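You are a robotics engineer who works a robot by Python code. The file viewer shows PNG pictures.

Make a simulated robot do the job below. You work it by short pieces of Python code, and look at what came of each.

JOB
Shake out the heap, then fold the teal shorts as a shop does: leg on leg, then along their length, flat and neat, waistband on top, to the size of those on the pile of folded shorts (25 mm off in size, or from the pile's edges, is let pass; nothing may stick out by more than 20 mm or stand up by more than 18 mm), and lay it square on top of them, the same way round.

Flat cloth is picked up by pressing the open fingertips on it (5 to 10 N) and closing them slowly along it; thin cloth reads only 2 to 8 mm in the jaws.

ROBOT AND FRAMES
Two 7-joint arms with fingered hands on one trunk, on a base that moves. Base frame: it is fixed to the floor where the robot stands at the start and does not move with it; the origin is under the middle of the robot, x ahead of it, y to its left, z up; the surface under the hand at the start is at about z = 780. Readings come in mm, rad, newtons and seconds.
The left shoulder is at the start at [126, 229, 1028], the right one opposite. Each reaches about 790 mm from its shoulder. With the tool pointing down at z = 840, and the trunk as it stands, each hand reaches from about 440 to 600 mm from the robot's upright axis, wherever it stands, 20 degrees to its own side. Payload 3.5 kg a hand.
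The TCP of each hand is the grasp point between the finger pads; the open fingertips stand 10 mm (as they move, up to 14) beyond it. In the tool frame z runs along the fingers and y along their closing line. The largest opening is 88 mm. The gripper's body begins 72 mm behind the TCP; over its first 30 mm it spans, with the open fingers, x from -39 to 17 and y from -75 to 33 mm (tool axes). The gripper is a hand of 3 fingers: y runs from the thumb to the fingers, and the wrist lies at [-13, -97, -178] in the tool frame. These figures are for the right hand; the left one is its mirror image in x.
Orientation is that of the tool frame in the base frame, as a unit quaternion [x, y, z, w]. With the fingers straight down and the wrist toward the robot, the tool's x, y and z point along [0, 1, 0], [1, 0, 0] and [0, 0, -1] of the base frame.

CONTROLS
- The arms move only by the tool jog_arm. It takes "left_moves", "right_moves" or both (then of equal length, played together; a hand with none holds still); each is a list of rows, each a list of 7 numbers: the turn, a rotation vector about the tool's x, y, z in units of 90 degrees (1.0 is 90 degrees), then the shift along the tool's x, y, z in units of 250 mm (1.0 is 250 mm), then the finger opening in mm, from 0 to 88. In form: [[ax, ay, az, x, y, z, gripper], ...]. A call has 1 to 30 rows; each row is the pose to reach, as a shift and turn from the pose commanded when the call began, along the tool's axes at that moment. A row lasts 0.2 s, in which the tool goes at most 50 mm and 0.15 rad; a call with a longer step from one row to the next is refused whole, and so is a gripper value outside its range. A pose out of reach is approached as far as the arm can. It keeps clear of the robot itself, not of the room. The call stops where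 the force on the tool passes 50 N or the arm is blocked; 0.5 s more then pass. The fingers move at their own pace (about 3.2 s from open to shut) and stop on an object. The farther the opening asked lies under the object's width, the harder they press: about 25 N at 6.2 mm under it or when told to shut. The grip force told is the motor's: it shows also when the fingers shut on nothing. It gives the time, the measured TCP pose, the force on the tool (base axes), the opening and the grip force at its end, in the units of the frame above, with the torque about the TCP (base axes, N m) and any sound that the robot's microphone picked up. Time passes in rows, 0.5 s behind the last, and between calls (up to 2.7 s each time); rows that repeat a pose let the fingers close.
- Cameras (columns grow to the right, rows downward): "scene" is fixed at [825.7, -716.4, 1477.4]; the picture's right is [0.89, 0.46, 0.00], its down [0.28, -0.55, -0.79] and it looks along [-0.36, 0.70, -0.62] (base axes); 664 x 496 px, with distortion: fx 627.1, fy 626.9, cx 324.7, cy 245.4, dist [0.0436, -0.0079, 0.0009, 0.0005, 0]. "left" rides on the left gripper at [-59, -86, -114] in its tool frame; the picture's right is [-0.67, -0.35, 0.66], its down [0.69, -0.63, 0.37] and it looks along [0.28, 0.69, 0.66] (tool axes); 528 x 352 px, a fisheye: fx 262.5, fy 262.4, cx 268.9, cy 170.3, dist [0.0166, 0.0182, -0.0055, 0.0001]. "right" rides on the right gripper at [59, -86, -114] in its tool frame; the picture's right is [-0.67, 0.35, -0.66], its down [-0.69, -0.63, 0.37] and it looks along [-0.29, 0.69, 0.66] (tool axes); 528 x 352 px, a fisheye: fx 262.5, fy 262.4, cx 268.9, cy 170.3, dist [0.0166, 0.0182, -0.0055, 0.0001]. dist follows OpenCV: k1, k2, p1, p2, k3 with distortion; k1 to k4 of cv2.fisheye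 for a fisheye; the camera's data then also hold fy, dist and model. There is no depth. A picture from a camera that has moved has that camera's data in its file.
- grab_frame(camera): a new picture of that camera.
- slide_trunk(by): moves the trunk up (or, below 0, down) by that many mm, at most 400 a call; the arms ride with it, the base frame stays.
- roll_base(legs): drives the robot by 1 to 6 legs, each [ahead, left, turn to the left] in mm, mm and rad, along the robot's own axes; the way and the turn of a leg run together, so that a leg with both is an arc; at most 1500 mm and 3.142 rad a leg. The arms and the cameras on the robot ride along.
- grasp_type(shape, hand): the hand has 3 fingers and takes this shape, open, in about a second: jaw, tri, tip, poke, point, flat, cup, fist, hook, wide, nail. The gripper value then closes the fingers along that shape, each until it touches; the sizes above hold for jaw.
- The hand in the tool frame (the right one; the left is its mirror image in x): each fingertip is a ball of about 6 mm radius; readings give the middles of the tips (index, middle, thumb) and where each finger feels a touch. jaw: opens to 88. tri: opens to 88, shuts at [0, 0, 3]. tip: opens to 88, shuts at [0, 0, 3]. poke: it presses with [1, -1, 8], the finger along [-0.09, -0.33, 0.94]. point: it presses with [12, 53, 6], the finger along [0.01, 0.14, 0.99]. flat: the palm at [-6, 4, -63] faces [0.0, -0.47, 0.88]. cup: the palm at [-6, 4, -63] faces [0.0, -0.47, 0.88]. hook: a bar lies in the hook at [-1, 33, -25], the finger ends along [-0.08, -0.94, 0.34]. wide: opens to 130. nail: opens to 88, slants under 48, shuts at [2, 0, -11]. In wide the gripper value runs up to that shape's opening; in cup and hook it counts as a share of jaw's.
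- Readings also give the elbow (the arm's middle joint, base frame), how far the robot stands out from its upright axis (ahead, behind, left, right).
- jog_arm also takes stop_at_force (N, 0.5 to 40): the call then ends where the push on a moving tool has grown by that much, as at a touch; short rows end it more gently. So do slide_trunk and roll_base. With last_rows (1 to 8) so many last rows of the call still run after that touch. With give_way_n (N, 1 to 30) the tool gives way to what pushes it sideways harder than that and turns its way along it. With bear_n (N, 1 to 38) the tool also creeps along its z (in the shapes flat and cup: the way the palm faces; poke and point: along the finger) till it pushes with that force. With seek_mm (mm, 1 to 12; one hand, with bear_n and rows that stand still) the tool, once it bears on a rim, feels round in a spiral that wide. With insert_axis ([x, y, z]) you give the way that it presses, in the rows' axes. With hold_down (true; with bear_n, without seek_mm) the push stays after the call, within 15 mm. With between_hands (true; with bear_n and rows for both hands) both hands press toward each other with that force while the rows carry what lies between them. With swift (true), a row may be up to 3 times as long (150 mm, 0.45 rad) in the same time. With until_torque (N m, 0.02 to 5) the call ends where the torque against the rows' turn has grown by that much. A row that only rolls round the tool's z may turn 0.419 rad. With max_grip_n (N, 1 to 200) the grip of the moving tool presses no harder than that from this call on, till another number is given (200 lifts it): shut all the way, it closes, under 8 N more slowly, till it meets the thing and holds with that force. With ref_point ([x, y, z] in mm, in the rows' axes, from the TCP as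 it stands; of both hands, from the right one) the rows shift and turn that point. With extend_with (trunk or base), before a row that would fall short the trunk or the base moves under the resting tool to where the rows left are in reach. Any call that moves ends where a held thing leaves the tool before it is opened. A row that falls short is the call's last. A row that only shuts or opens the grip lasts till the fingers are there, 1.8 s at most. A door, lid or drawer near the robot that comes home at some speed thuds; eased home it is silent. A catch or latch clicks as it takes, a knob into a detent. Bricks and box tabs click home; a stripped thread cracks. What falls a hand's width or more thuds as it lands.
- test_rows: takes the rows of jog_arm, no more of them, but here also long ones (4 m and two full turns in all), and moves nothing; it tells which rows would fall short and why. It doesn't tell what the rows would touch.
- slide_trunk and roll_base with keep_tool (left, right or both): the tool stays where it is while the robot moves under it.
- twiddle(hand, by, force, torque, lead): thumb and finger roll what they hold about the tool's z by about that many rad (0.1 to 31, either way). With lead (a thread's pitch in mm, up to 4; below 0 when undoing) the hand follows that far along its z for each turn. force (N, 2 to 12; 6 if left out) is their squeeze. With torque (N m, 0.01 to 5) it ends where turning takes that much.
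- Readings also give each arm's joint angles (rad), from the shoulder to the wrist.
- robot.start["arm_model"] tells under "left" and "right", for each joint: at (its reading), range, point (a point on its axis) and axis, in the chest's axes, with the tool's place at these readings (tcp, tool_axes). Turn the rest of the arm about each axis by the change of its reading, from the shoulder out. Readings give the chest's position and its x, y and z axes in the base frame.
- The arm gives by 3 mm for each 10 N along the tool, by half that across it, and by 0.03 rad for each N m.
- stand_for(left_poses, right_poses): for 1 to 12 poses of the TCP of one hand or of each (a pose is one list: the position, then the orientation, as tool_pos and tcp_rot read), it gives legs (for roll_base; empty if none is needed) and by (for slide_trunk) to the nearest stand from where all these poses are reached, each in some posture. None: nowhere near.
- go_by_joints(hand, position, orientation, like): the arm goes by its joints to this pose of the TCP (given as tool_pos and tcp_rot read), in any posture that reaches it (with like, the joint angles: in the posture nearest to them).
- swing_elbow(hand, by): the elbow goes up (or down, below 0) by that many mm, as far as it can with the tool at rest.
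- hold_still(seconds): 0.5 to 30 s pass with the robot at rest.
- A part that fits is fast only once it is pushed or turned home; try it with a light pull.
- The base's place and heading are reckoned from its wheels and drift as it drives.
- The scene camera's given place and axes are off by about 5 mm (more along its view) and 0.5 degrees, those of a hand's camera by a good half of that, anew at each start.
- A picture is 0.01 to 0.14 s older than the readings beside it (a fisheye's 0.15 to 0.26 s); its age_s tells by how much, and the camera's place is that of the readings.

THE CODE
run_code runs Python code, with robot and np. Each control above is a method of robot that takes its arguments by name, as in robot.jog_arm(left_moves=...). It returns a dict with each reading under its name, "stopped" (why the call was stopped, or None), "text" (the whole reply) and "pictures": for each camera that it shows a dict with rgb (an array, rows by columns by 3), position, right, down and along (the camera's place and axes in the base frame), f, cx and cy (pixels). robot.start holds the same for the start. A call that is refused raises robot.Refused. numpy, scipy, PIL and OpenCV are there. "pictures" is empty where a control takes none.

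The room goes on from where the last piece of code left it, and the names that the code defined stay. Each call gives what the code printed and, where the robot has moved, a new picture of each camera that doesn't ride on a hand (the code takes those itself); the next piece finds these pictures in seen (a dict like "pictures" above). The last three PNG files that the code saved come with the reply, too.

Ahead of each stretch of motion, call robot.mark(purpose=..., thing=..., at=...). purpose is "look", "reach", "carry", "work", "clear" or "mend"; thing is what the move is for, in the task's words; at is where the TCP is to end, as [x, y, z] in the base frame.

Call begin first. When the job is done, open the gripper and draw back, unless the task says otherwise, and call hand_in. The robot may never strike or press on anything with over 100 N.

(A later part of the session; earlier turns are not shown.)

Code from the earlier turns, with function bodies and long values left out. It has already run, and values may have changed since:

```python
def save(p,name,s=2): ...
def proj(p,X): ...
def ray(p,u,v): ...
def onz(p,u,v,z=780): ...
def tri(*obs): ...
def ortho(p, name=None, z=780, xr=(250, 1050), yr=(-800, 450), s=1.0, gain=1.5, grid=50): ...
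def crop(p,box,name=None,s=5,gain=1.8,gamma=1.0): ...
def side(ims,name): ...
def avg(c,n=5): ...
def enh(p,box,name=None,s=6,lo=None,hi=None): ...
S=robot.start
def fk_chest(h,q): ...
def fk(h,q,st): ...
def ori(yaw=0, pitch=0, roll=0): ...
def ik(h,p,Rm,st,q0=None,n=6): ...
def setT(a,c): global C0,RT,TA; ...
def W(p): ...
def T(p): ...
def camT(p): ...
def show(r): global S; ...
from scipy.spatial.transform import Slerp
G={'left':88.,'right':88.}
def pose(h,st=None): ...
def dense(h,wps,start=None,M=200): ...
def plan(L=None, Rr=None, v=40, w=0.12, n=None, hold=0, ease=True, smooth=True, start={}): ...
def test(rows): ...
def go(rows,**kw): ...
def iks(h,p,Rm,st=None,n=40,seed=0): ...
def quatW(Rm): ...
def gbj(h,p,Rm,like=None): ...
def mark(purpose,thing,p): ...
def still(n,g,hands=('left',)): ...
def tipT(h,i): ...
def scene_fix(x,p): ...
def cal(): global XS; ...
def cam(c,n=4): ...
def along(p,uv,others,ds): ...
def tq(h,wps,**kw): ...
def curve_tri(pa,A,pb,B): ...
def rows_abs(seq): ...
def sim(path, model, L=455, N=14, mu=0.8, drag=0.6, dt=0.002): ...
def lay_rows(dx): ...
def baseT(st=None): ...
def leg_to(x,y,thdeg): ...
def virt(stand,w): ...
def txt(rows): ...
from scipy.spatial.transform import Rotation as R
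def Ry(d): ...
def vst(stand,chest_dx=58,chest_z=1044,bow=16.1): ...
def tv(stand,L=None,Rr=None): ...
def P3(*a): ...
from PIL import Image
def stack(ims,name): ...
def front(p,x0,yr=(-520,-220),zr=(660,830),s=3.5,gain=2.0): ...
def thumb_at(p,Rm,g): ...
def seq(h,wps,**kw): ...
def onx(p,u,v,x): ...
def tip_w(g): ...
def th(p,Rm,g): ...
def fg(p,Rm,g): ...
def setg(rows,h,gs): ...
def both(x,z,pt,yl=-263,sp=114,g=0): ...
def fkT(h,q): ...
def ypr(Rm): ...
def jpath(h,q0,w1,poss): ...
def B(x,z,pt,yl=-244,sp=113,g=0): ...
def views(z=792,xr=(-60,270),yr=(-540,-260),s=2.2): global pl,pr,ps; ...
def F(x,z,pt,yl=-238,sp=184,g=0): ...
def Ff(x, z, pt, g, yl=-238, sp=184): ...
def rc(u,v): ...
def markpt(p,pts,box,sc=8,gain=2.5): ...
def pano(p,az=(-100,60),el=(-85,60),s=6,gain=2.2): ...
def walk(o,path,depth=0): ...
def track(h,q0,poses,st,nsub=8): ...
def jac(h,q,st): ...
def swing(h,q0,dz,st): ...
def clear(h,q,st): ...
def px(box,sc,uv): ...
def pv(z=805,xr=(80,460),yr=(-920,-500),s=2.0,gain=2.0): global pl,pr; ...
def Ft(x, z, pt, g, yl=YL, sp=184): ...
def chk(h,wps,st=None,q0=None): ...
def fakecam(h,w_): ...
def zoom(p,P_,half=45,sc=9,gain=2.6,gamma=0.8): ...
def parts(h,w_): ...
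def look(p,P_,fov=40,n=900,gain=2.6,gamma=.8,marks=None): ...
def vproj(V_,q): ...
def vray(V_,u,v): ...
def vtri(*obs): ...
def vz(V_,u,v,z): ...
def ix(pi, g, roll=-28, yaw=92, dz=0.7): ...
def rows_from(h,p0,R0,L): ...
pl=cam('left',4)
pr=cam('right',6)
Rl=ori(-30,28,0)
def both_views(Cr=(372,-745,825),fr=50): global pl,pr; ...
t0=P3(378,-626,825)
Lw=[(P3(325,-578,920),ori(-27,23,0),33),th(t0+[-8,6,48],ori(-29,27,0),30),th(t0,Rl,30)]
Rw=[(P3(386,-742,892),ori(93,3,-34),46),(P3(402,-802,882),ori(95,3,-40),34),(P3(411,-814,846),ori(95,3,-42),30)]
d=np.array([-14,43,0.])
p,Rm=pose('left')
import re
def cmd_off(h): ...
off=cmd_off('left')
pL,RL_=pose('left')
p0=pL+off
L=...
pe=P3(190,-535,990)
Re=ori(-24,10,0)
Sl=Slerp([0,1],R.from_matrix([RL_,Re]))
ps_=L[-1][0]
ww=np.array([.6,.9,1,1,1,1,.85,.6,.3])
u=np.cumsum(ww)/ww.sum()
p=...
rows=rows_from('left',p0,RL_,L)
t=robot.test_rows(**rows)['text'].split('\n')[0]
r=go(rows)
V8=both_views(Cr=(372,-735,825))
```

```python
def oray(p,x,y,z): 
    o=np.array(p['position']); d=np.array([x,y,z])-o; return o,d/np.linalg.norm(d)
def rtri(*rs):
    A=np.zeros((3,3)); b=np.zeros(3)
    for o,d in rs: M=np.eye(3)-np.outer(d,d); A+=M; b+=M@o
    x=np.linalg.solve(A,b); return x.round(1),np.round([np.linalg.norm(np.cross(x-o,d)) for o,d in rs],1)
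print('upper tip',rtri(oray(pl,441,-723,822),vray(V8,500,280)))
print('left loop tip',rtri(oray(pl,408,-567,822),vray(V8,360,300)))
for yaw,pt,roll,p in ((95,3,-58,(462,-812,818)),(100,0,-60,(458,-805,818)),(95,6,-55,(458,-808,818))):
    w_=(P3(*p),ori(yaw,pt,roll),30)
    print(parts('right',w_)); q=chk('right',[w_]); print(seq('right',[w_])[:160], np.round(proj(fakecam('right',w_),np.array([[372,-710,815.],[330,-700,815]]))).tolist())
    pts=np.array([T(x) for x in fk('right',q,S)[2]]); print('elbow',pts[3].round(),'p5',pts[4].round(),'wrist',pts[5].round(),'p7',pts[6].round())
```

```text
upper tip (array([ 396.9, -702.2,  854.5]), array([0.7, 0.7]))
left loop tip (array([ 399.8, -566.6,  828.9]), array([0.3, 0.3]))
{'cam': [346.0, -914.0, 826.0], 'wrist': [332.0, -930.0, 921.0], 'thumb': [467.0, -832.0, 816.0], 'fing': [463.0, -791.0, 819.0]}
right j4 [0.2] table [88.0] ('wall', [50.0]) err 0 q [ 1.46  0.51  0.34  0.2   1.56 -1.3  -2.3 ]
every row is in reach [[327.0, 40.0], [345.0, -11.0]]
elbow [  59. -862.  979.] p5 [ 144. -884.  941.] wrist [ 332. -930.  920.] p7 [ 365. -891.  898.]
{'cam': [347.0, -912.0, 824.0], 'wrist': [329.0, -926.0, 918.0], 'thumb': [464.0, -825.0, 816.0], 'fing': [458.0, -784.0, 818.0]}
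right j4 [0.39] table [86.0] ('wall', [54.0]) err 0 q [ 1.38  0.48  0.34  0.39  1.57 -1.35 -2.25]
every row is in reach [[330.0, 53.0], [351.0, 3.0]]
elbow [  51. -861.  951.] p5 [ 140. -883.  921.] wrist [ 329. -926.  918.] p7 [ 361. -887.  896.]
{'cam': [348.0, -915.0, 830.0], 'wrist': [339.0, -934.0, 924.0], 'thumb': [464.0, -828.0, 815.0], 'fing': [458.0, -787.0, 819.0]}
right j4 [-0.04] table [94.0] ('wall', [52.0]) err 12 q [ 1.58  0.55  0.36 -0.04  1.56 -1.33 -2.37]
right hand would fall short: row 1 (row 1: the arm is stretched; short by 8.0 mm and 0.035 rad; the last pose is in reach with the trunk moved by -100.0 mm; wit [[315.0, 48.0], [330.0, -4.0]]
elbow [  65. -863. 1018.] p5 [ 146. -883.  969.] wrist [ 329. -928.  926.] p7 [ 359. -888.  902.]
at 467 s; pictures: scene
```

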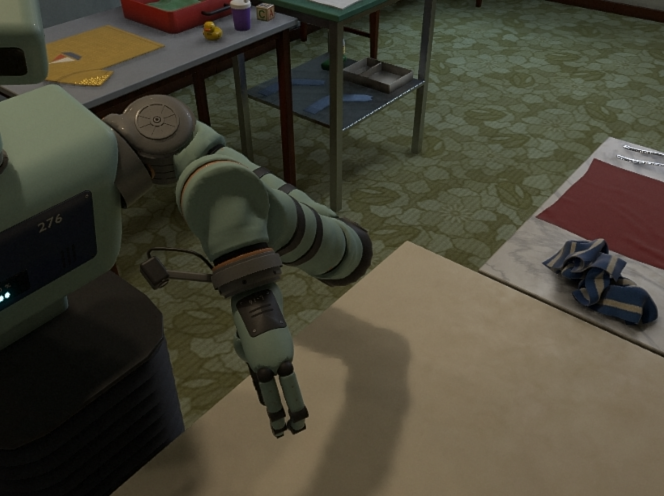

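```python
w_=(P3(443,-800,808),ori(104,-2,-55),24)
print(parts('right',w_)); q=chk('right',[w_]); print(np.round(proj(fakecam('right',w_),np.array([[372,-710,815.],[330,-700,815]]))).tolist())
rows=plan(Rr=[w_],v=12,w=0.08)
t=robot.test_rows(**rows)['text'].split('\n')[0]; print(len(rows['right_moves']),t)
assert 'short' not in t
mark('look','teal shorts: under the waistband corner',w_[0])
r=go(rows)
pr=cam('right',12); K11=dict(r=pr,l=pl)
Image.fromarray(np.clip(pr['rgb']*2.2,0,255).astype('uint8')).resize((1056,704),Image.BICUBIC).save('b.png')
I,V9=look(pr,(368,-710,822),fov=32,n=1100,gain=3.6,gamma=.6); I.save('a.png'); print(pr['position'])
```

```text
{'cam': [337.0, -911.0, 827.0], 'wrist': [328.0, -922.0, 923.0], 'thumb': [449.0, -817.0, 807.0], 'fing': [443.0, -782.0, 808.0]}
right j4 [0.47] table [90.0] ('wall', [58.0]) err 0 q [ 1.34  0.47  0.29  0.47  1.56 -1.45 -2.1 ]
[[330.0, 79.0], [348.0, 27.0]]
7 every row is in reach
t 469.7 stopped None base [81.6, -330.3, -0.211] trunk [-129.0, 325.0] chest [-287. -558. 1043.] [ 0.94 -0.2  -0.28]
left [ 190.2 -536.6  990.5] F [0.2, -1.3, 1.2] open 30.6 grip 0.0 q [ 1.4   0.49 -0.46  2.04  1.6  -2.39  1.65] elb [  53. -270.  952.]
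right [ 443.  -800.2  808.5] F [4.3, -1.7, 4.0] open 24.8 grip 0.0 q [ 1.3   0.47  0.28  0.57  1.56 -1.47 -2.05] elb [  41. -864.  930.]
[ 336.62203694 -911.38581525  827.6       ]
at 470 s; pictures: scene, b.png, a.png
```

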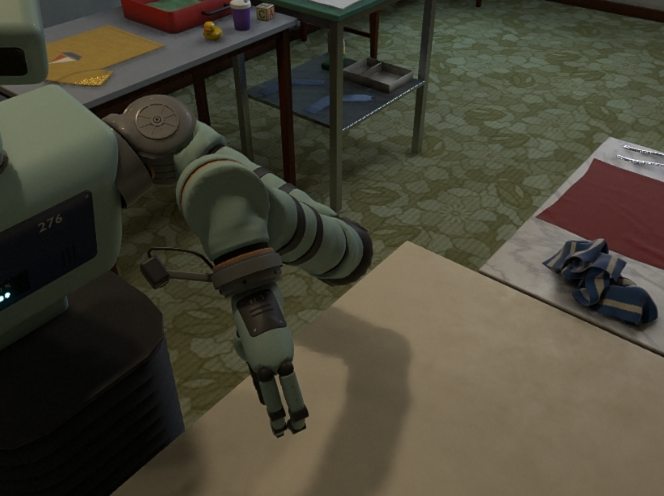

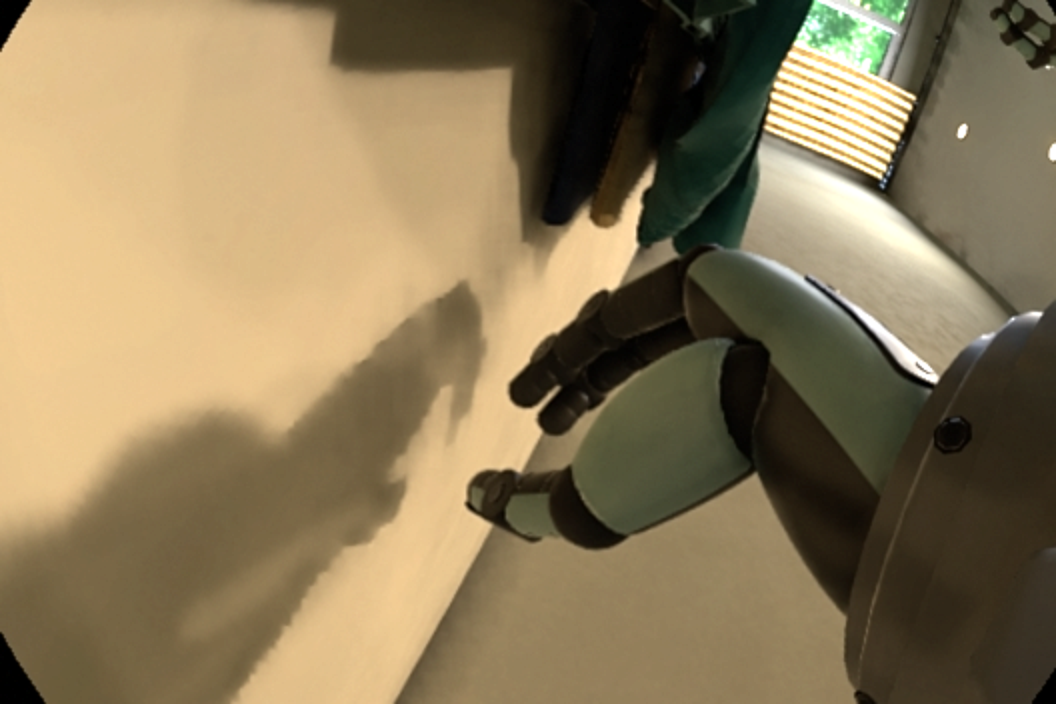

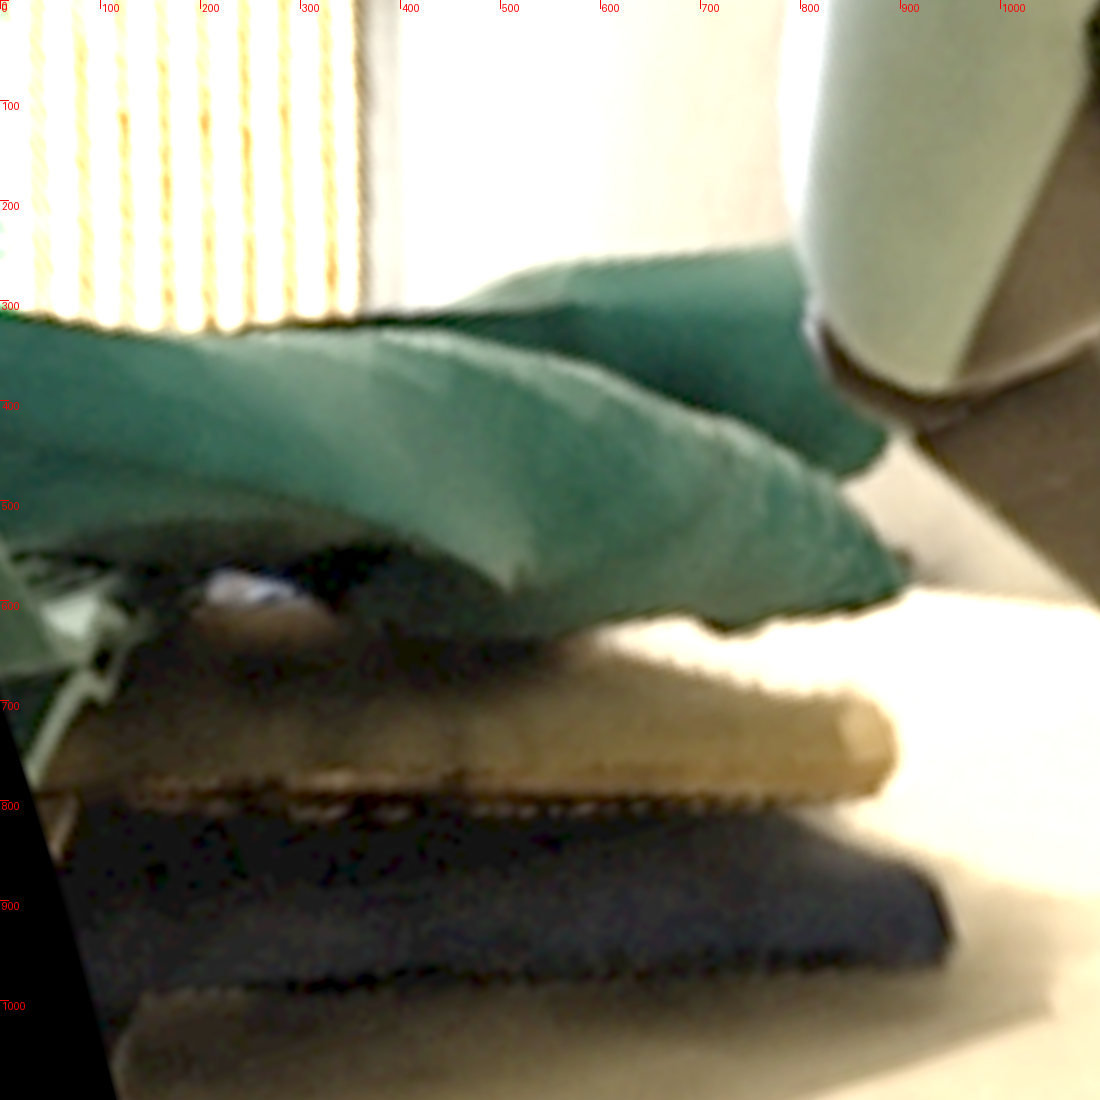

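```python
print('lower tip',vtri((V9,905,585),(V8,557,442)),'side corner',vtri((V9,512,587),(V8,432,532)),'tan corner',vtri((V9,890,750),(V8,575,555)))
print('tan top edge',[vz(V9,u,v,810).tolist() for u,v in ((850,700),(600,640))])
def onyV(V_,u,v,y):
    o,d=vray(V_,u,v); return (o+d*(y-o[1])/d[1]).round(1).tolist()
for nm,uv in (('ceiling',(250,520)),('ceiling2',(370,548)),('dark bottom',(480,640)),('dark left',(350,600)),('notch',(720,630)),('hem top',(110,595)),('hem',(100,690))):
    print(nm,[onyV(V9,*uv,y) for y in (-830,-780,-760,-725,-680)])
def fi(pt_,Rm,g): return (np.array(pt_,float)-Rm@np.array([-2,g/2+6,3.5]),Rm,g)
for yaw,pt,roll in ((-90,-40,15),(-100,-38,12),(-115,-38,8)):
    Rm=ori(yaw,pt,roll); w_=fi((343,-730,818),Rm,50)
    wps=[(P3(410,-790,880),ori(80,0,-35),30),(P3(365,-780,900),ori(20,0,-5),40),(P3(345,-775,900),ori(-40,-10,12),45),fi((343,-790,850),Rm,50),fi((343,-785,818),Rm,50),w_,fi((395,-765,835),Rm,50)]
    print(yaw,pt,roll,parts('right',w_)); chk('right',wps); print(seq('right',wps)[:200])
```

```text
lower tip (array([ 403.9, -721.3,  818.8]), array([0.5, 0.5])) side corner (array([ 356.5, -766.2,  820.8]), array([0.2, 0.2])) tan corner (array([ 390.3, -756.8,  806.7]), array([0.7, 0.7]))
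tan top edge [[388.0, -751.2, 810.0], [379.1, -678.9, 810.0]]
ceiling [[336.6, -830.0, 826.6], [336.5, -780.0, 826.1], [336.5, -760.0, 825.8], [336.5, -725.0, 825.4], [336.5, -680.0, 824.9]]
ceiling2 [[341.6, -830.0, 825.5], [344.6, -780.0, 824.1], [345.9, -760.0, 823.6], [348.0, -725.0, 822.7], [350.7, -680.0, 821.5]]
dark bottom [[346.3, -830.0, 821.5], [352.2, -780.0, 817.8], [354.6, -760.0, 816.3], [358.7, -725.0, 813.6], [364.1, -680.0, 810.3]]
dark left [[340.7, -830.0, 823.3], [343.3, -780.0, 820.6], [344.3, -760.0, 819.5], [346.1, -725.0, 817.7], [348.3, -680.0, 815.3]]
notch [[356.8, -830.0, 821.8], [369.2, -780.0, 818.3], [374.2, -760.0, 816.8], [382.8, -725.0, 814.4], [394.0, -680.0, 811.2]]
hem top [[330.8, -830.0, 823.5], [327.3, -780.0, 821.1], [325.8, -760.0, 820.1], [323.3, -725.0, 818.3], [320.1, -680.0, 816.1]]
hem [[330.4, -830.0, 819.6], [326.6, -780.0, 814.7], [325.0, -760.0, 812.7], [322.4, -725.0, 809.3], [318.9, -680.0, 804.9]]
-90 -40 15 {'cam': [359.0, -716.0, 993.0], 'wrist': [275.0, -749.0, 1029.0], 'thumb': [335.0, -683.0, 857.0], 'fing': [343.0, -730.0, 818.0]}
right j4 [1.04, 1.29, 1.35, 1.29, 1.28, 1.27, 0.88] table [76.0, 68.0, 57.0, 69.0, 48.0, 49.0, 103.0] ('wall', [98.0, 119.0, 169.0, 170.0, 169.0, 170.0, 170.0]) err 0 q [ 1.47  0.15  0.51  0.88  0.58 -2.19  2.26]
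every row is in reach
-100 -38 12 {'cam': [372.0, -715.0, 992.0], 'wrist': [285.0, -731.0, 1033.0], 'thumb': [345.0, -681.0, 856.0], 'fing': [343.0, -730.0, 818.0]}
right j4 [1.04, 1.29, 1.35, 1.22, 1.22, 1.2, 0.77] table [76.0, 68.0, 57.0, 79.0, 59.0, 62.0, 120.0] ('wall', [98.0, 119.0, 169.0, 170.0, 170.0, 170.0, 171.0]) err 0 q [ 1.54  0.15  0.52  0.77  0.48 -2.18  2.45]
every row is in reach
-115 -38 8 {'cam': [385.0, -728.0, 990.0], 'wrist': [301.0, -722.0, 1036.0], 'thumb': [360.0, -685.0, 856.0], 'fing': [343.0, -730.0, 818.0]}
right j4 [1.04, 1.29, 1.35, 1.11, 1.11, 1.08, 0.55] table [76.0, 68.0, 57.0, 99.0, 78.0, 83.0, 155.0] ('wall', [98.0, 119.0, 169.0, 171.0, 170.0, 170.0, 171.0]) err 0 q [ 1.64  0.18  0.58  0.55  0.37 -2.12  2.7 ]
right hand would fall short: row 7 (row 7: joint 7 at its end (1 is at the shoulder); short by 45.0 mm and 0.0 rad; another posture of the arm reaches the last pose; with extend_with the robot looks f
at 470 s; pictures: scene
```

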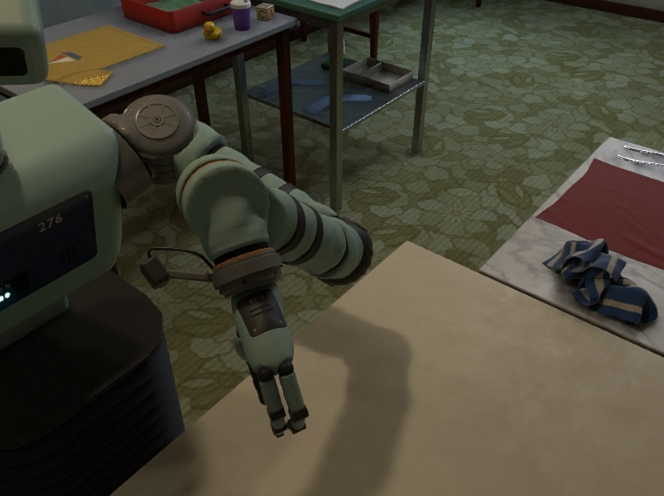

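```python
import inspect
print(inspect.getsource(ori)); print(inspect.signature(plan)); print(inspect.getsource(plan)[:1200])
pl=cam('left'); pr=cam('right')
Image.fromarray(np.clip(np.hstack([pl['rgb'],pr['rgb']])*2.2,0,255).astype('uint8')).resize((1848,616),Image.BICUBIC).save('a.png')
I,Va=look(pr,(375,-735,825),fov=40); I.save('b.png')
ortho(pl,'c.png',z=830,xr=(80,460),yr=(-920,-500),s=2.2,gain=2.2)
print(pl['position'],pr['position'])
```

```text
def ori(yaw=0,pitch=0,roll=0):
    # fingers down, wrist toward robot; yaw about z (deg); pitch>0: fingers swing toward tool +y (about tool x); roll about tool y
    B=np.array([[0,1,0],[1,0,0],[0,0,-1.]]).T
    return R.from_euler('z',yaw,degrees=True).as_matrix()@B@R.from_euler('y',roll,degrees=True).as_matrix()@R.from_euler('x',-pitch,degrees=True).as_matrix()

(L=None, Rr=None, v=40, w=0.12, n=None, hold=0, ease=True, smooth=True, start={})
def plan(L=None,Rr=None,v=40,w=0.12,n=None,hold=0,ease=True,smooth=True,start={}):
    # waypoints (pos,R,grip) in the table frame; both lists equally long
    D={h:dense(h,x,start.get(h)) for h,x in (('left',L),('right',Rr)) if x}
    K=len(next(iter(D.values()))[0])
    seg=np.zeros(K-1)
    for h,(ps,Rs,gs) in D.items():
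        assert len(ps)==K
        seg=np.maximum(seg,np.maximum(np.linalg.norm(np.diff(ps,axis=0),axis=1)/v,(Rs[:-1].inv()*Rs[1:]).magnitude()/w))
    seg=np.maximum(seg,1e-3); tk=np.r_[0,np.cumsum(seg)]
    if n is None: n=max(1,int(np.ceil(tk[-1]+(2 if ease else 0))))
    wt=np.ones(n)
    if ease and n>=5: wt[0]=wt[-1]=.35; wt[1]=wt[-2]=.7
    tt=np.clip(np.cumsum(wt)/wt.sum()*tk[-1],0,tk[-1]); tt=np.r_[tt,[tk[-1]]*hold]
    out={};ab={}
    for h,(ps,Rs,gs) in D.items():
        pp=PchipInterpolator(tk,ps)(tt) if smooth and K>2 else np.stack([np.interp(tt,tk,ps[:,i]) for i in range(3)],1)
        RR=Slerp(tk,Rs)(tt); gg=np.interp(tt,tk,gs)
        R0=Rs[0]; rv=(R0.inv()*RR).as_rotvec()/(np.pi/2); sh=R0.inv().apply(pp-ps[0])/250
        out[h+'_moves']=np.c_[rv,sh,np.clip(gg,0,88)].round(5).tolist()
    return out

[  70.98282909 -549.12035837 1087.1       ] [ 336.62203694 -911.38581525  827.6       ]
at 470 s; pictures: a.png, b.png, c.png
```

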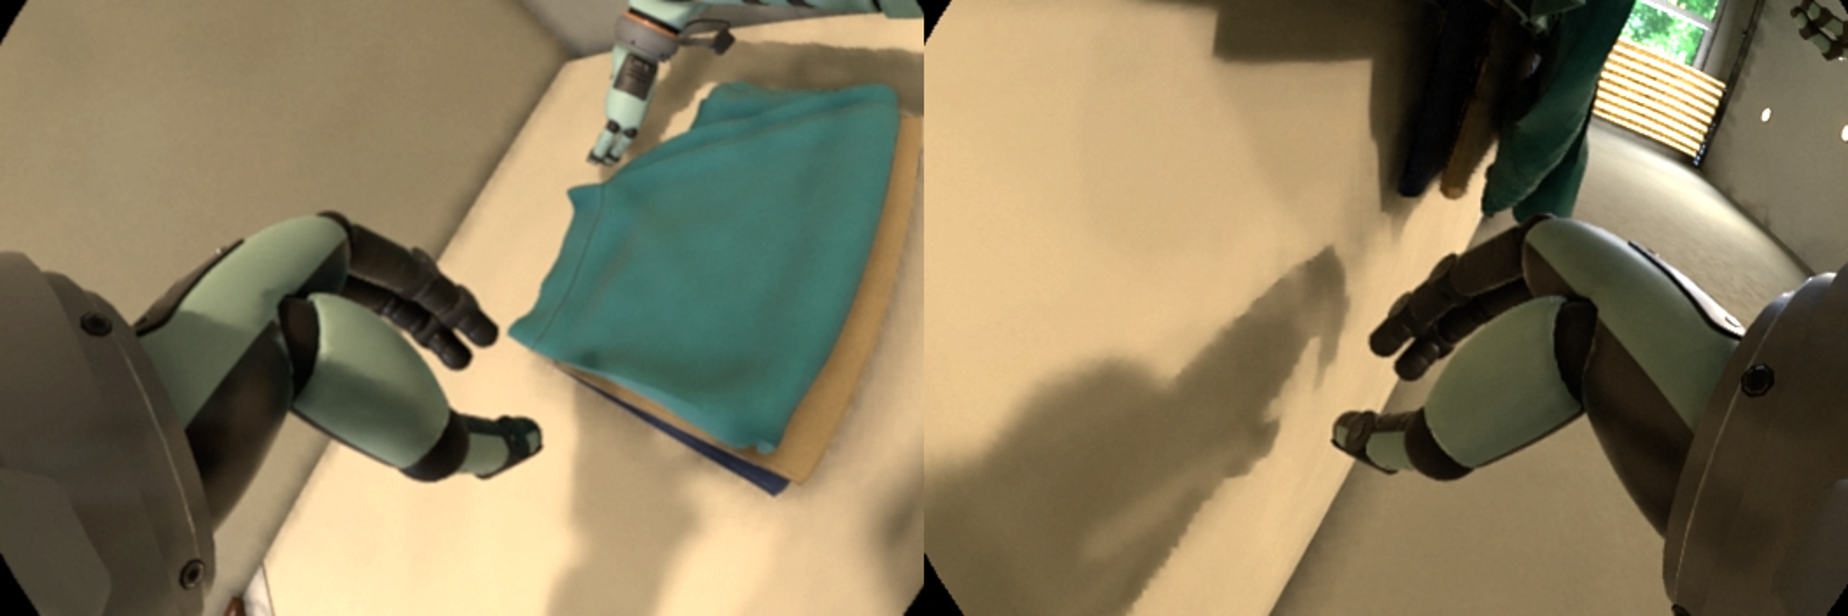

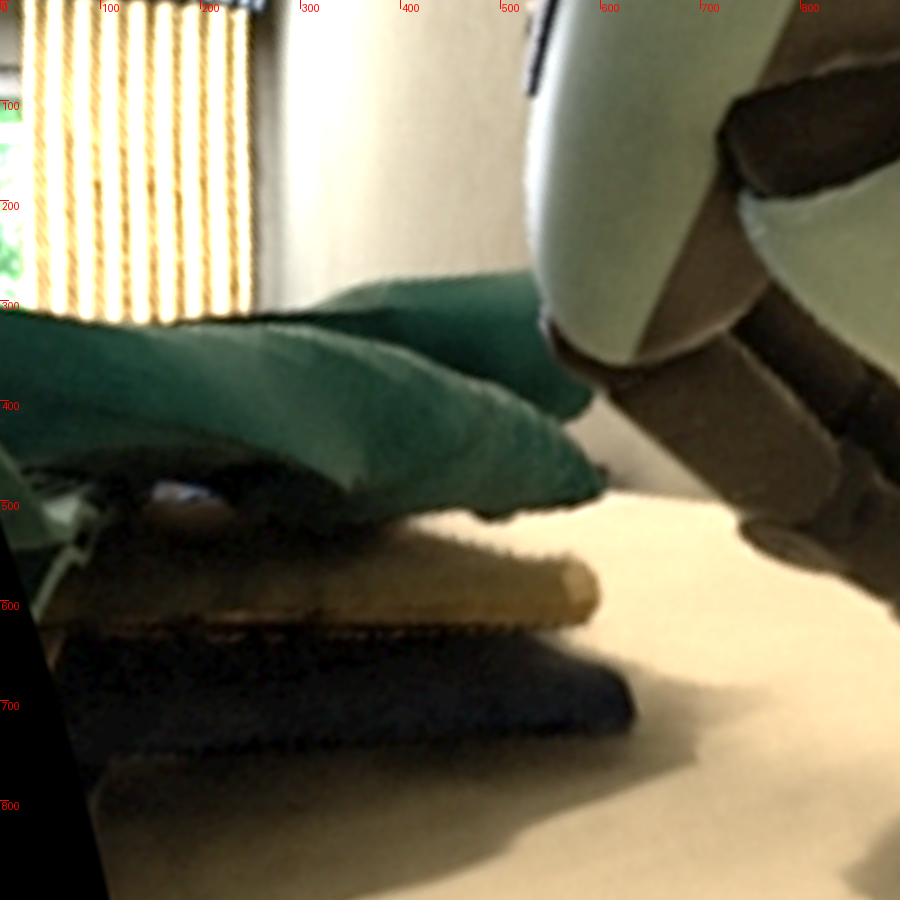

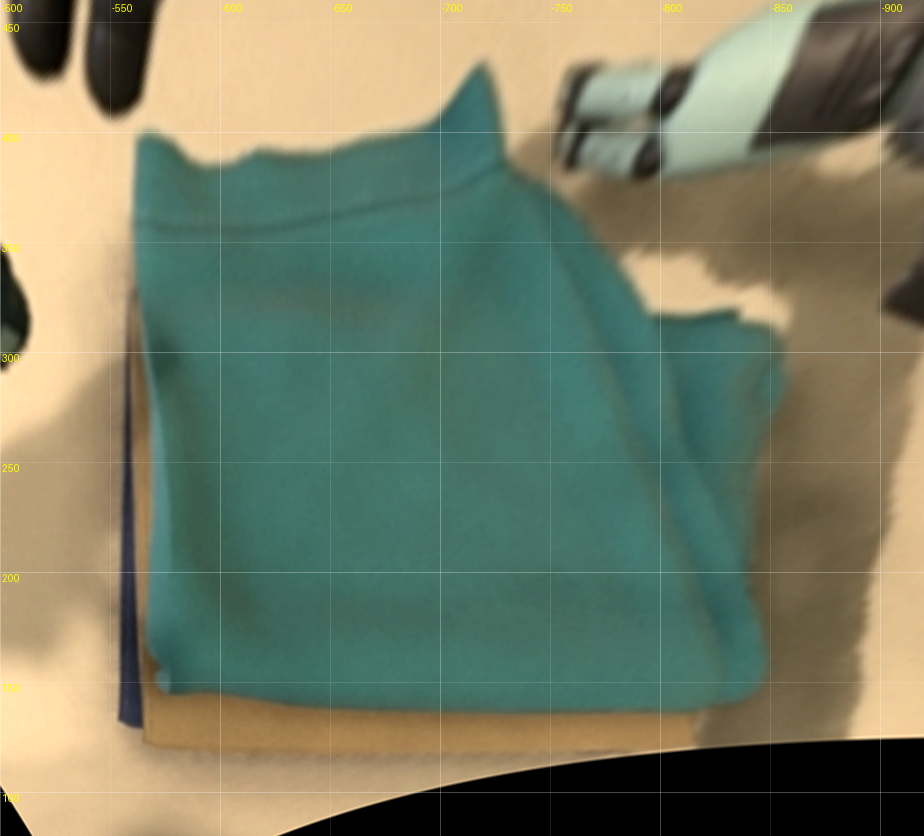

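```python
sh=np.array([-231,-794,1040])
for yaw in (45,60,75,90):
    for pitch in (20,30,40):
        for roll in (0,-15,-30):
            Rm=ori(yaw,pitch,roll); w_=th((340,-742,817),Rm,60); P_=parts('right',w_)
            d=Rm@np.array([0,np.sin(np.radians(30)),np.cos(np.radians(30))])
            print(yaw,pitch,roll,'dir',d.round(2),P_['cam'],P_['wrist'],P_['fing'],'reach %.0f'%np.linalg.norm(np.array(P_['wrist'])-sh))
```

```text
45 20 0 dir [ 0.54  0.54 -0.64] [237.0, -762.0, 910.0] [265.0, -835.0, 966.0] [389.0, -696.0, 842.0] reach 503
45 20 -15 dir [ 0.66  0.42 -0.62] [221.0, -746.0, 891.0] [237.0, -808.0, 965.0] [385.0, -691.0, 841.0] reach 474
45 20 -30 dir [ 0.77  0.31 -0.56] [210.0, -735.0, 868.0] [211.0, -782.0, 953.0] [380.0, -687.0, 839.0] reach 451
45 30 0 dir [ 0.61  0.61 -0.5 ] [226.0, -772.0, 893.0] [248.0, -853.0, 943.0] [386.0, -699.0, 853.0] reach 492
45 30 -15 dir [ 0.7   0.52 -0.48] [214.0, -760.0, 875.0] [224.0, -829.0, 942.0] [379.0, -693.0, 852.0] reach 467
45 30 -30 dir [ 0.79  0.44 -0.43] [205.0, -751.0, 854.0] [202.0, -807.0, 933.0] [373.0, -686.0, 849.0] reach 446
45 40 0 dir [ 0.66  0.66 -0.34] [218.0, -781.0, 874.0] [234.0, -867.0, 916.0] [380.0, -704.0, 863.0] reach 487
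45 40 -15 dir [ 0.73  0.6  -0.33] [209.0, -771.0, 857.0] [215.0, -848.0, 916.0] [372.0, -696.0, 862.0] reach 466
45 40 -30 dir [ 0.79  0.54 -0.3 ] [203.0, -766.0, 837.0] [197.0, -830.0, 910.0] [364.0, -688.0, 858.0] reach 449
60 20 0 dir [ 0.38  0.66 -0.64] [245.0, -788.0, 910.0] [292.0, -852.0, 966.0] [376.0, -684.0, 842.0] reach 531
60 20 -15 dir [ 0.53  0.58 -0.62] [226.0, -777.0, 891.0] [258.0, -832.0, 965.0] [370.0, -681.0, 841.0] reach 496
60 20 -30 dir [ 0.66  0.5  -0.56] [212.0, -769.0, 868.0] [226.0, -814.0, 953.0] [365.0, -678.0, 839.0] reach 466
60 30 0 dir [ 0.43  0.75 -0.5 ] [238.0, -801.0, 893.0] [280.0, -873.0, 943.0] [373.0, -689.0, 853.0] reach 526
60 30 -15 dir [ 0.55  0.69 -0.48] [223.0, -792.0, 875.0] [251.0, -856.0, 942.0] [365.0, -684.0, 852.0] reach 496
60 30 -30 dir [ 0.65  0.62 -0.43] [212.0, -786.0, 854.0] [223.0, -840.0, 933.0] [357.0, -680.0, 849.0] reach 469
60 40 0 dir [ 0.47  0.81 -0.34] [232.0, -811.0, 874.0] [270.0, -890.0, 916.0] [369.0, -695.0, 863.0] reach 525
60 40 -15 dir [ 0.55  0.77 -0.33] [221.0, -804.0, 857.0] [247.0, -877.0, 916.0] [359.0, -689.0, 862.0] reach 501
60 40 -30 dir [ 0.62  0.73 -0.3 ] [214.0, -800.0, 837.0] [225.0, -864.0, 910.0] [349.0, -684.0, 858.0] reach 479
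75 20 0 dir [ 0.2   0.74 -0.64] [260.0, -811.0, 910.0] [322.0, -861.0, 966.0] [359.0, -677.0, 842.0] reach 562
75 20 -15 dir [ 0.36  0.7  -0.62] [239.0, -805.0, 891.0] [284.0, -850.0, 965.0] [353.0, -675.0, 841.0] reach 523
75 20 -30 dir [ 0.51  0.66 -0.56] [223.0, -801.0, 868.0] [248.0, -841.0, 953.0] [347.0, -674.0, 839.0] reach 489
75 30 0 dir [ 0.22  0.84 -0.5 ] [257.0, -825.0, 893.0] [315.0, -884.0, 943.0] [358.0, -682.0, 853.0] reach 562
75 30 -15 dir [ 0.35  0.8  -0.48] [240.0, -820.0, 875.0] [283.0, -875.0, 942.0] [349.0, -680.0, 852.0] reach 529
75 30 -30 dir [ 0.47  0.77 -0.43] [227.0, -817.0, 854.0] [253.0, -867.0, 933.0] [340.0, -678.0, 849.0] reach 501
75 40 0 dir [ 0.24  0.91 -0.34] [254.0, -836.0, 874.0] [310.0, -903.0, 916.0] [356.0, -689.0, 863.0] reach 566
75 40 -15 dir [ 0.33  0.88 -0.33] [241.0, -833.0, 857.0] [285.0, -896.0, 916.0] [345.0, -686.0, 862.0] reach 540
75 40 -30 dir [ 0.41  0.86 -0.3 ] [234.0, -831.0, 837.0] [261.0, -890.0, 910.0] [334.0, -683.0, 858.0] reach 518
90 20 0 dir [ 0.    0.77 -0.64] [281.0, -829.0, 910.0] [353.0, -861.0, 966.0] [342.0, -674.0, 842.0] reach 592
90 20 -15 dir [ 0.17  0.77 -0.62] [259.0, -829.0, 891.0] [314.0, -861.0, 965.0] [336.0, -674.0, 841.0] reach 554
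90 20 -30 dir [ 0.32  0.77 -0.56] [242.0, -829.0, 868.0] [277.0, -861.0, 953.0] [329.0, -674.0, 839.0] reach 520
90 30 0 dir [ 0.    0.87 -0.5 ] [281.0, -844.0, 893.0] [353.0, -885.0, 943.0] [342.0, -680.0, 853.0] reach 599
90 30 -15 dir [ 0.13  0.87 -0.48] [263.0, -844.0, 875.0] [320.0, -885.0, 942.0] [333.0, -680.0, 852.0] reach 567
90 30 -30 dir [ 0.25  0.87 -0.43] [251.0, -844.0, 854.0] [288.0, -885.0, 933.0] [324.0, -680.0, 849.0] reach 538
90 40 0 dir [ 0.    0.94 -0.34] [281.0, -856.0, 874.0] [353.0, -905.0, 916.0] [342.0, -687.0, 863.0] reach 607
90 40 -15 dir [ 0.09  0.94 -0.33] [268.0, -856.0, 857.0] [327.0, -905.0, 916.0] [330.0, -687.0, 862.0] reach 582
90 40 -30 dir [ 0.17  0.94 -0.3 ] [260.0, -856.0, 837.0] [302.0, -905.0, 910.0] [319.0, -687.0, 858.0] reach 560
at 470 s; pictures: none, as the robot has not moved
```

```python
print(robot.start['arm_model']['right'].keys() if isinstance(robot.start['arm_model']['right'],dict) else type(robot.start['arm_model']['right']))
am=robot.start['arm_model']['right']
print([j['range'] for j in am['joints']] if 'joints' in am else am)
print(np.round(S['right_joint angles'],2),T(S['right_elbow']).round())
for (yaw,pitch,roll) in ((75,35,-10),(65,35,-10),(60,35,0),(70,40,-5)):
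    Rm=ori(yaw,pitch,roll); g=60
    wps=[((430,-800,860),ori(98,3,-48),40),th((350,-795,870),ori(yaw+5,pitch-10,roll-10),g),th((330,-790,818),Rm,g),th((342,-742,818),Rm,g),th((365,-750,835),ori(yaw-8,pitch,roll),g),th((405,-780,838),ori(yaw-20,pitch,roll),g)]
    print(yaw,pitch,roll); chk('right',wps)
    o=track('right',S['right_joint angles'],wps,S,nsub=4); print([np.round(x[0],2).tolist() for x in o[2:4]],[x[1].round().tolist() for x in o[2:]])
    print(seq('right',wps))
```

```text
dict_keys(['at', 'range', 'point', 'axis', 'slides', 'tcp', 'tool_axes'])
{'at': [1.20934, 2.36597, -0.42987, 2.1656, 2.43072, -1.30184, 0.90844], 'range': [[-1.15192, 2.96706], [-0.40143, 2.56563], [-2.56563, 2.56563], [0.03491, 2.51327], [-2.86234, 2.86234], [-2.86234, 2.86234], [-3.00197, 3.00197]], 'point': [[36.2, -172.1, 0.5], [54.7, -235.7, 12.9], [14.4, -307.1, 50.8], [-60.5, -473.0, 160.9], [12.6, -449.2, 218.3], [167.7, -359.2, 293.3], [213.5, -359.2, 262.7]], 'axis': [[-0.0013, -0.9551, 0.2963], [-0.3507, -0.2771, -0.8946], [-0.4462, -0.7904, 0.4197], [-0.6023, 0.6121, 0.5124], [0.7983, 0.4629, 0.3854], [0.7952, -0.5324, 0.2901], [0.8314, -0.0003, -0.5556]], 'slides': [False, False, False, False, False, False, False], 'tcp': [317.8, -346.6, 157.3], 'tool_axes': [[0.0, 1.0, -0.0005], [0.9441, 0.0002, 0.3296], [0.3296, -0.0005, -0.9441]]}
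[ 1.3   0.47  0.28  0.57  1.56 -1.47 -2.05] [  41. -864.  930.]
75 35 -10
right j4 [0.68, 1.03, 0.98, 0.98, 0.98, 0.85] table [98.0, 58.0, 28.0, 28.0, 36.0, 56.0] ('wall', [58.0, 62.0, 43.0, 91.0, 91.0, 78.0]) err 0 q [ 1.23  0.4   0.34  0.85  1.59 -1.43 -0.9 ]
[[1.09, 0.44, 0.33, 0.98, 1.99, -1.89, -0.83], [1.13, 0.36, 0.3, 0.98, 1.89, -1.79, -0.85]] [[8.0, -876.0, 874.0], [16.0, -850.0, 874.0], [22.0, -849.0, 882.0], [32.0, -852.0, 902.0]]
every row is in reach
65 35 -10
right j4 [0.68, 1.2, 1.18, 1.17, 1.17, 1.05] table [98.0, 36.0, 2.0, 2.0, 11.0, 28.0] ('wall', [58.0, 73.0, 54.0, 102.0, 105.0, 96.0]) err 0 q [ 1.14  0.34  0.33  1.05  1.38 -1.28 -0.75]
[[1.0, 0.4, 0.33, 1.18, 1.82, -1.7, -0.76], [1.04, 0.33, 0.29, 1.17, 1.72, -1.61, -0.77]] [[-11.0, -874.0, 847.0], [-3.0, -847.0, 848.0], [5.0, -844.0, 857.0], [17.0, -844.0, 874.0]]
every row is in reach
60 35 0
right j4 [0.68, 1.12, 1.14, 1.13, 1.13, 1.01] table [98.0, 50.0, 7.0, 7.0, 16.0, 33.0] ('wall', [58.0, 71.0, 51.0, 99.0, 101.0, 92.0]) err 0 q [ 1.16  0.36  0.33  1.01  1.36 -1.25 -0.58]
[[1.02, 0.41, 0.34, 1.14, 1.79, -1.67, -0.6], [1.06, 0.33, 0.3, 1.13, 1.69, -1.58, -0.61]] [[-7.0, -874.0, 853.0], [2.0, -848.0, 853.0], [8.0, -846.0, 862.0], [20.0, -847.0, 879.0]]
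every row is in reach
70 40 -5
right j4 [0.68, 1.0, 0.98, 0.98, 1.0, 0.88] table [98.0, 57.0, 21.0, 21.0, 27.0, 44.0] ('wall', [58.0, 52.0, 36.0, 84.0, 84.0, 73.0]) err 0 q [ 1.19  0.37  0.39  0.88  1.59 -1.36 -0.86]
[[1.07, 0.43, 0.38, 0.98, 1.99, -1.83, -0.78], [1.11, 0.35, 0.34, 0.98, 1.89, -1.73, -0.81]] [[4.0, -875.0, 867.0], [11.0, -849.0, 867.0], [16.0, -847.0, 873.0], [26.0, -850.0, 890.0]]
every row is in reach
at 470 s; pictures: scene
```

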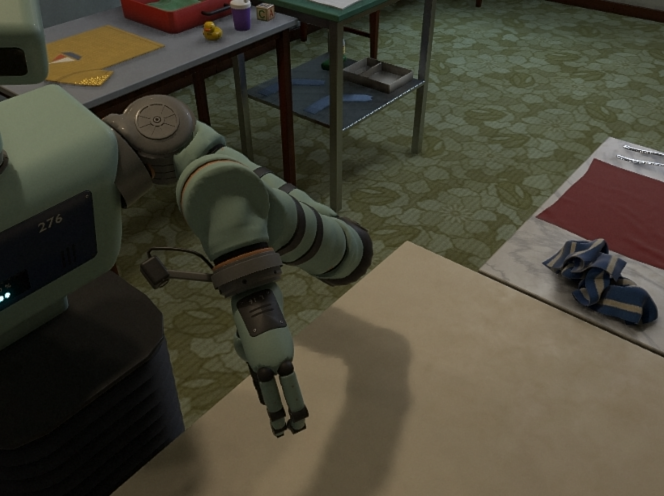

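```python
def ony(V_,u,v,y):
    o,d=vray(V_,u,v); return (o+d*(y-o[1])/d[1]).round(1)
for uv in ((185,495),(200,432),(100,455),(300,465),(345,485),(250,530),(600,485),(490,515)):
    print(uv,ony(Va,*uv,-775),ony(Va,*uv,-750),ony(Va,*uv,-725))
def pk(pt_,Rm): return (np.array(pt_,float)-Rm@np.array([1.5,1,2.4]),Rm,0)
Rs=ori(-90,-48,12)
print('dir',(Rs@np.array([-0.09,-0.33,0.94])).round(2), parts('right',pk((340,-735,818),Rs)))
wr=[((410,-795,880),ori(80,0,-35),24),((365,-785,900),ori(20,0,-5),24),((345,-790,890),ori(-40,-15,12),24),pk((341,-805,855),Rs),pk((341,-795,819),Rs),pk((341,-735,819),Rs),pk((350,-735,850),Rs),pk((405,-775,850),ori(-90,-48,20))]
chk('right',wr); print(seq('right',wr))
Rl=ori(-15,30,0)
wl=[th((320,-620,900),Rl,30),th((362,-652,850),Rl,30),th((362,-652,821),Rl,30)]
chk('left',wl); print(seq('left',wl),parts('left',wl[-1]))
o=track('left',S['left_joint angles'],wl,S,nsub=4); print(o[-1][1].round())
```

```text
(185, 495) [ 337.  -775.   820.8] [ 337.1 -750.   819.6] [ 337.2 -725.   818.3]
(200, 432) [ 338.6 -775.   827.6] [ 339.  -750.   827.6] [ 339.4 -725.   827.6]
(100, 455) [ 328.2 -775.   825.2] [ 326.7 -750.   824.7] [ 325.1 -725.   824.3]
(300, 465) [ 349.4 -775.   824. ] [ 351.8 -750.   823.3] [ 354.1 -725.   822.7]
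(345, 485) [ 354.4 -775.   821.7] [ 357.6 -750.   820.7] [ 360.9 -725.   819.6]
(250, 530) [ 344.  -775.   816.9] [ 345.3 -750.   815. ] [ 346.6 -725.   813. ]
(600, 485) [ 384.1 -775.   821.5] [ 392.8 -750.   820.4] [ 401.5 -725.   819.2]
(490, 515) [ 371.  -775.   818.2] [ 377.2 -750.   816.5] [ 383.5 -725.   814.7]
dir [-0.01  0.92 -0.39] {'cam': [367.0, -763.0, 969.0], 'wrist': [286.0, -803.0, 1004.0], 'thumb': [338.0, -730.0, 822.0], 'fing': [337.0, -738.0, 813.0]}
right j4 [1.03, 1.29, 1.28, 1.17, 1.16, 1.2, 1.15, 0.87] table [76.0, 69.0, 64.0, 73.0, 50.0, 47.0, 71.0, 93.0] ('wall', [96.0, 116.0, 165.0, 107.0, 117.0, 169.0, 170.0, 137.0]) err 0 q [ 1.41  0.25  0.52  0.87  0.72 -2.05  2.1 ]
every row is in reach
left j4 [1.48, 1.11, 1.07] table [58.0, 74.0, 63.0]  err 0 q [ 1.38  0.14 -0.78  1.07  0.27 -1.06  1.25]
every row is in reach {'cam': [236.0, -679.0, 890.0], 'wrist': [214.0, -599.0, 940.0], 'thumb': [362.0, -652.0, 821.0], 'fing': [398.0, -659.0, 842.0]}
[  37. -376.  909.]
at 470 s; pictures: scene
```

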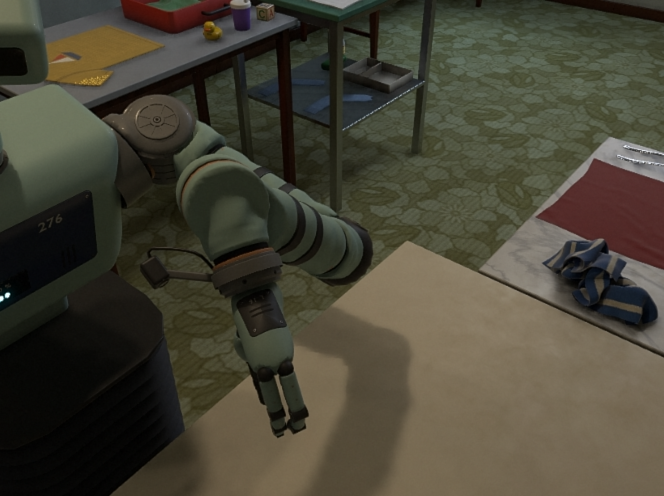

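```python
tgt=pk((340,-803,850),Rs)
wr=[((410,-795,880),ori(80,0,-35),24),((365,-790,900),ori(20,0,-5),24),((345,-797,885),ori(-40,-20,12),24),(tgt[0],Rs,24)]
p0,R0=pose('left')
wl=[((225,-560,965),ori(-22,15,0),30),((280,-595,925),ori(-19,22,0),30),th((335,-635,880),ori(-16,28,0),30),th((362,-652,845),Rl,30)]
rows=plan(L=wl,Rr=wr,v=40,w=0.145)
n=len(rows['left_moves']); print(n)
if n>30:
    # two calls
    r1=plan(L=wl[:2],Rr=wr[:2],v=40,w=0.14); print(len(r1['left_moves']), robot.test_rows(**r1)['text'].split('\n')[0])
else:
    print(robot.test_rows(**rows)['text'][:300])
    A=np.array(rows['right_moves']); print(np.abs(A[:,:3]).max(), np.linalg.norm(A[:,:3],axis=1).round(2))
```

```text
28
every row is in reach
left fingertips at the last pose, as now bent (base frame): [[782.0, -594.0, 866.0], [789.0, -582.0, 867.0], [751.0, -573.0, 845.0]]
right fingertips at the last pose, as now bent (base frame): [[703.0, -728.0, 838.0], [689.0, -725.0, 835.0], [697.0, -701.0, 864.0]]
1.71472 [0.03 0.09 0.18 0.28 0.36 0.45 0.53 0.62 0.71 0.8  0.89 0.97 1.06 1.15 1.24 1.33 1.42 1.5  1.59 1.68 1.77 1.86 1.95 1.97 1.88 1.79 1.73 1.7 ]
at 470 s; pictures: scene
```

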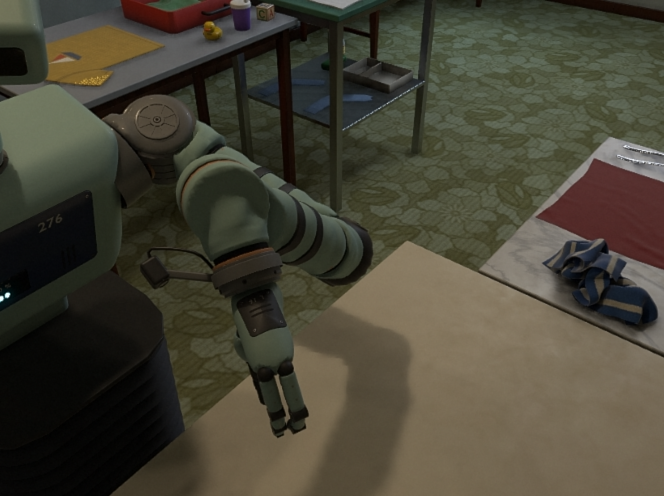

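```python
mark('mend','tucked-under corner of the teal shorts waistband',tgt[0])
r=go(rows)
r=robot.grasp_type(shape='poke',hand='right'); show(r); print(r['right_fingertips'],r['left_fingertips'])
pl=cam('left'); pr=cam('right')
Image.fromarray(np.clip(np.hstack([pl['rgb'],pr['rgb']])*2.2,0,255).astype('uint8')).resize((1848,616),Image.BICUBIC).save('a.png')
ortho(pr,'c.png',z=822,xr=(250,460),yr=(-880,-620),s=3.5,gain=2.2)
I,Vb=look(pl,(365,-735,830),fov=55); I.save('b.png')
```

```text
t 475.7 stopped None base [81.6, -330.3, -0.211] trunk [-129.0, 325.0] chest [-287. -558. 1043.] [ 0.94 -0.2  -0.28]
left [ 378.1 -657.3  858.5] F [0.5, -1.4, 0.6] open 30.6 grip 0.1 q [ 1.42  0.16 -0.77  1.13  0.34 -1.14  1.25] elb [  42. -371.  922.]
right [ 336.4 -803.8  851.9] F [-3.5, 0.6, -4.1] open 24.8 grip 0.0 q [ 1.4   0.08  0.84  1.21  0.74 -2.62  2.26] elb [  43. -760.  919.]
t 477.3 stopped None base [81.7, -330.5, -0.211] trunk [-129.0, 325.0] chest [-287. -558. 1043.] [ 0.94 -0.2  -0.28]
left [ 377.7 -657.2  859.1] F [0.1, -2.2, 1.3] open 30.6 grip 0.0 q [ 1.41  0.16 -0.77  1.14  0.34 -1.14  1.25] elb [  42. -371.  921.]
right [ 336.5 -804.4  852.6] F [-1.5, 0.6, -3.9] open 0.0 grip 0.1 q [ 1.4   0.09  0.84  1.21  0.74 -2.62  2.26] elb [  44. -761.  919.]
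[[1.8, 4.3, 4.7], [-7.5, -2.4, -36.6], [9.7, 0.8, -32.6]] [[-5.1, 21.4, 2.7], [9.3, 21.9, 2.0], [0.1, -21.3, 3.0]]
at 477 s; pictures: scene, a.png, c.png, b.png
```

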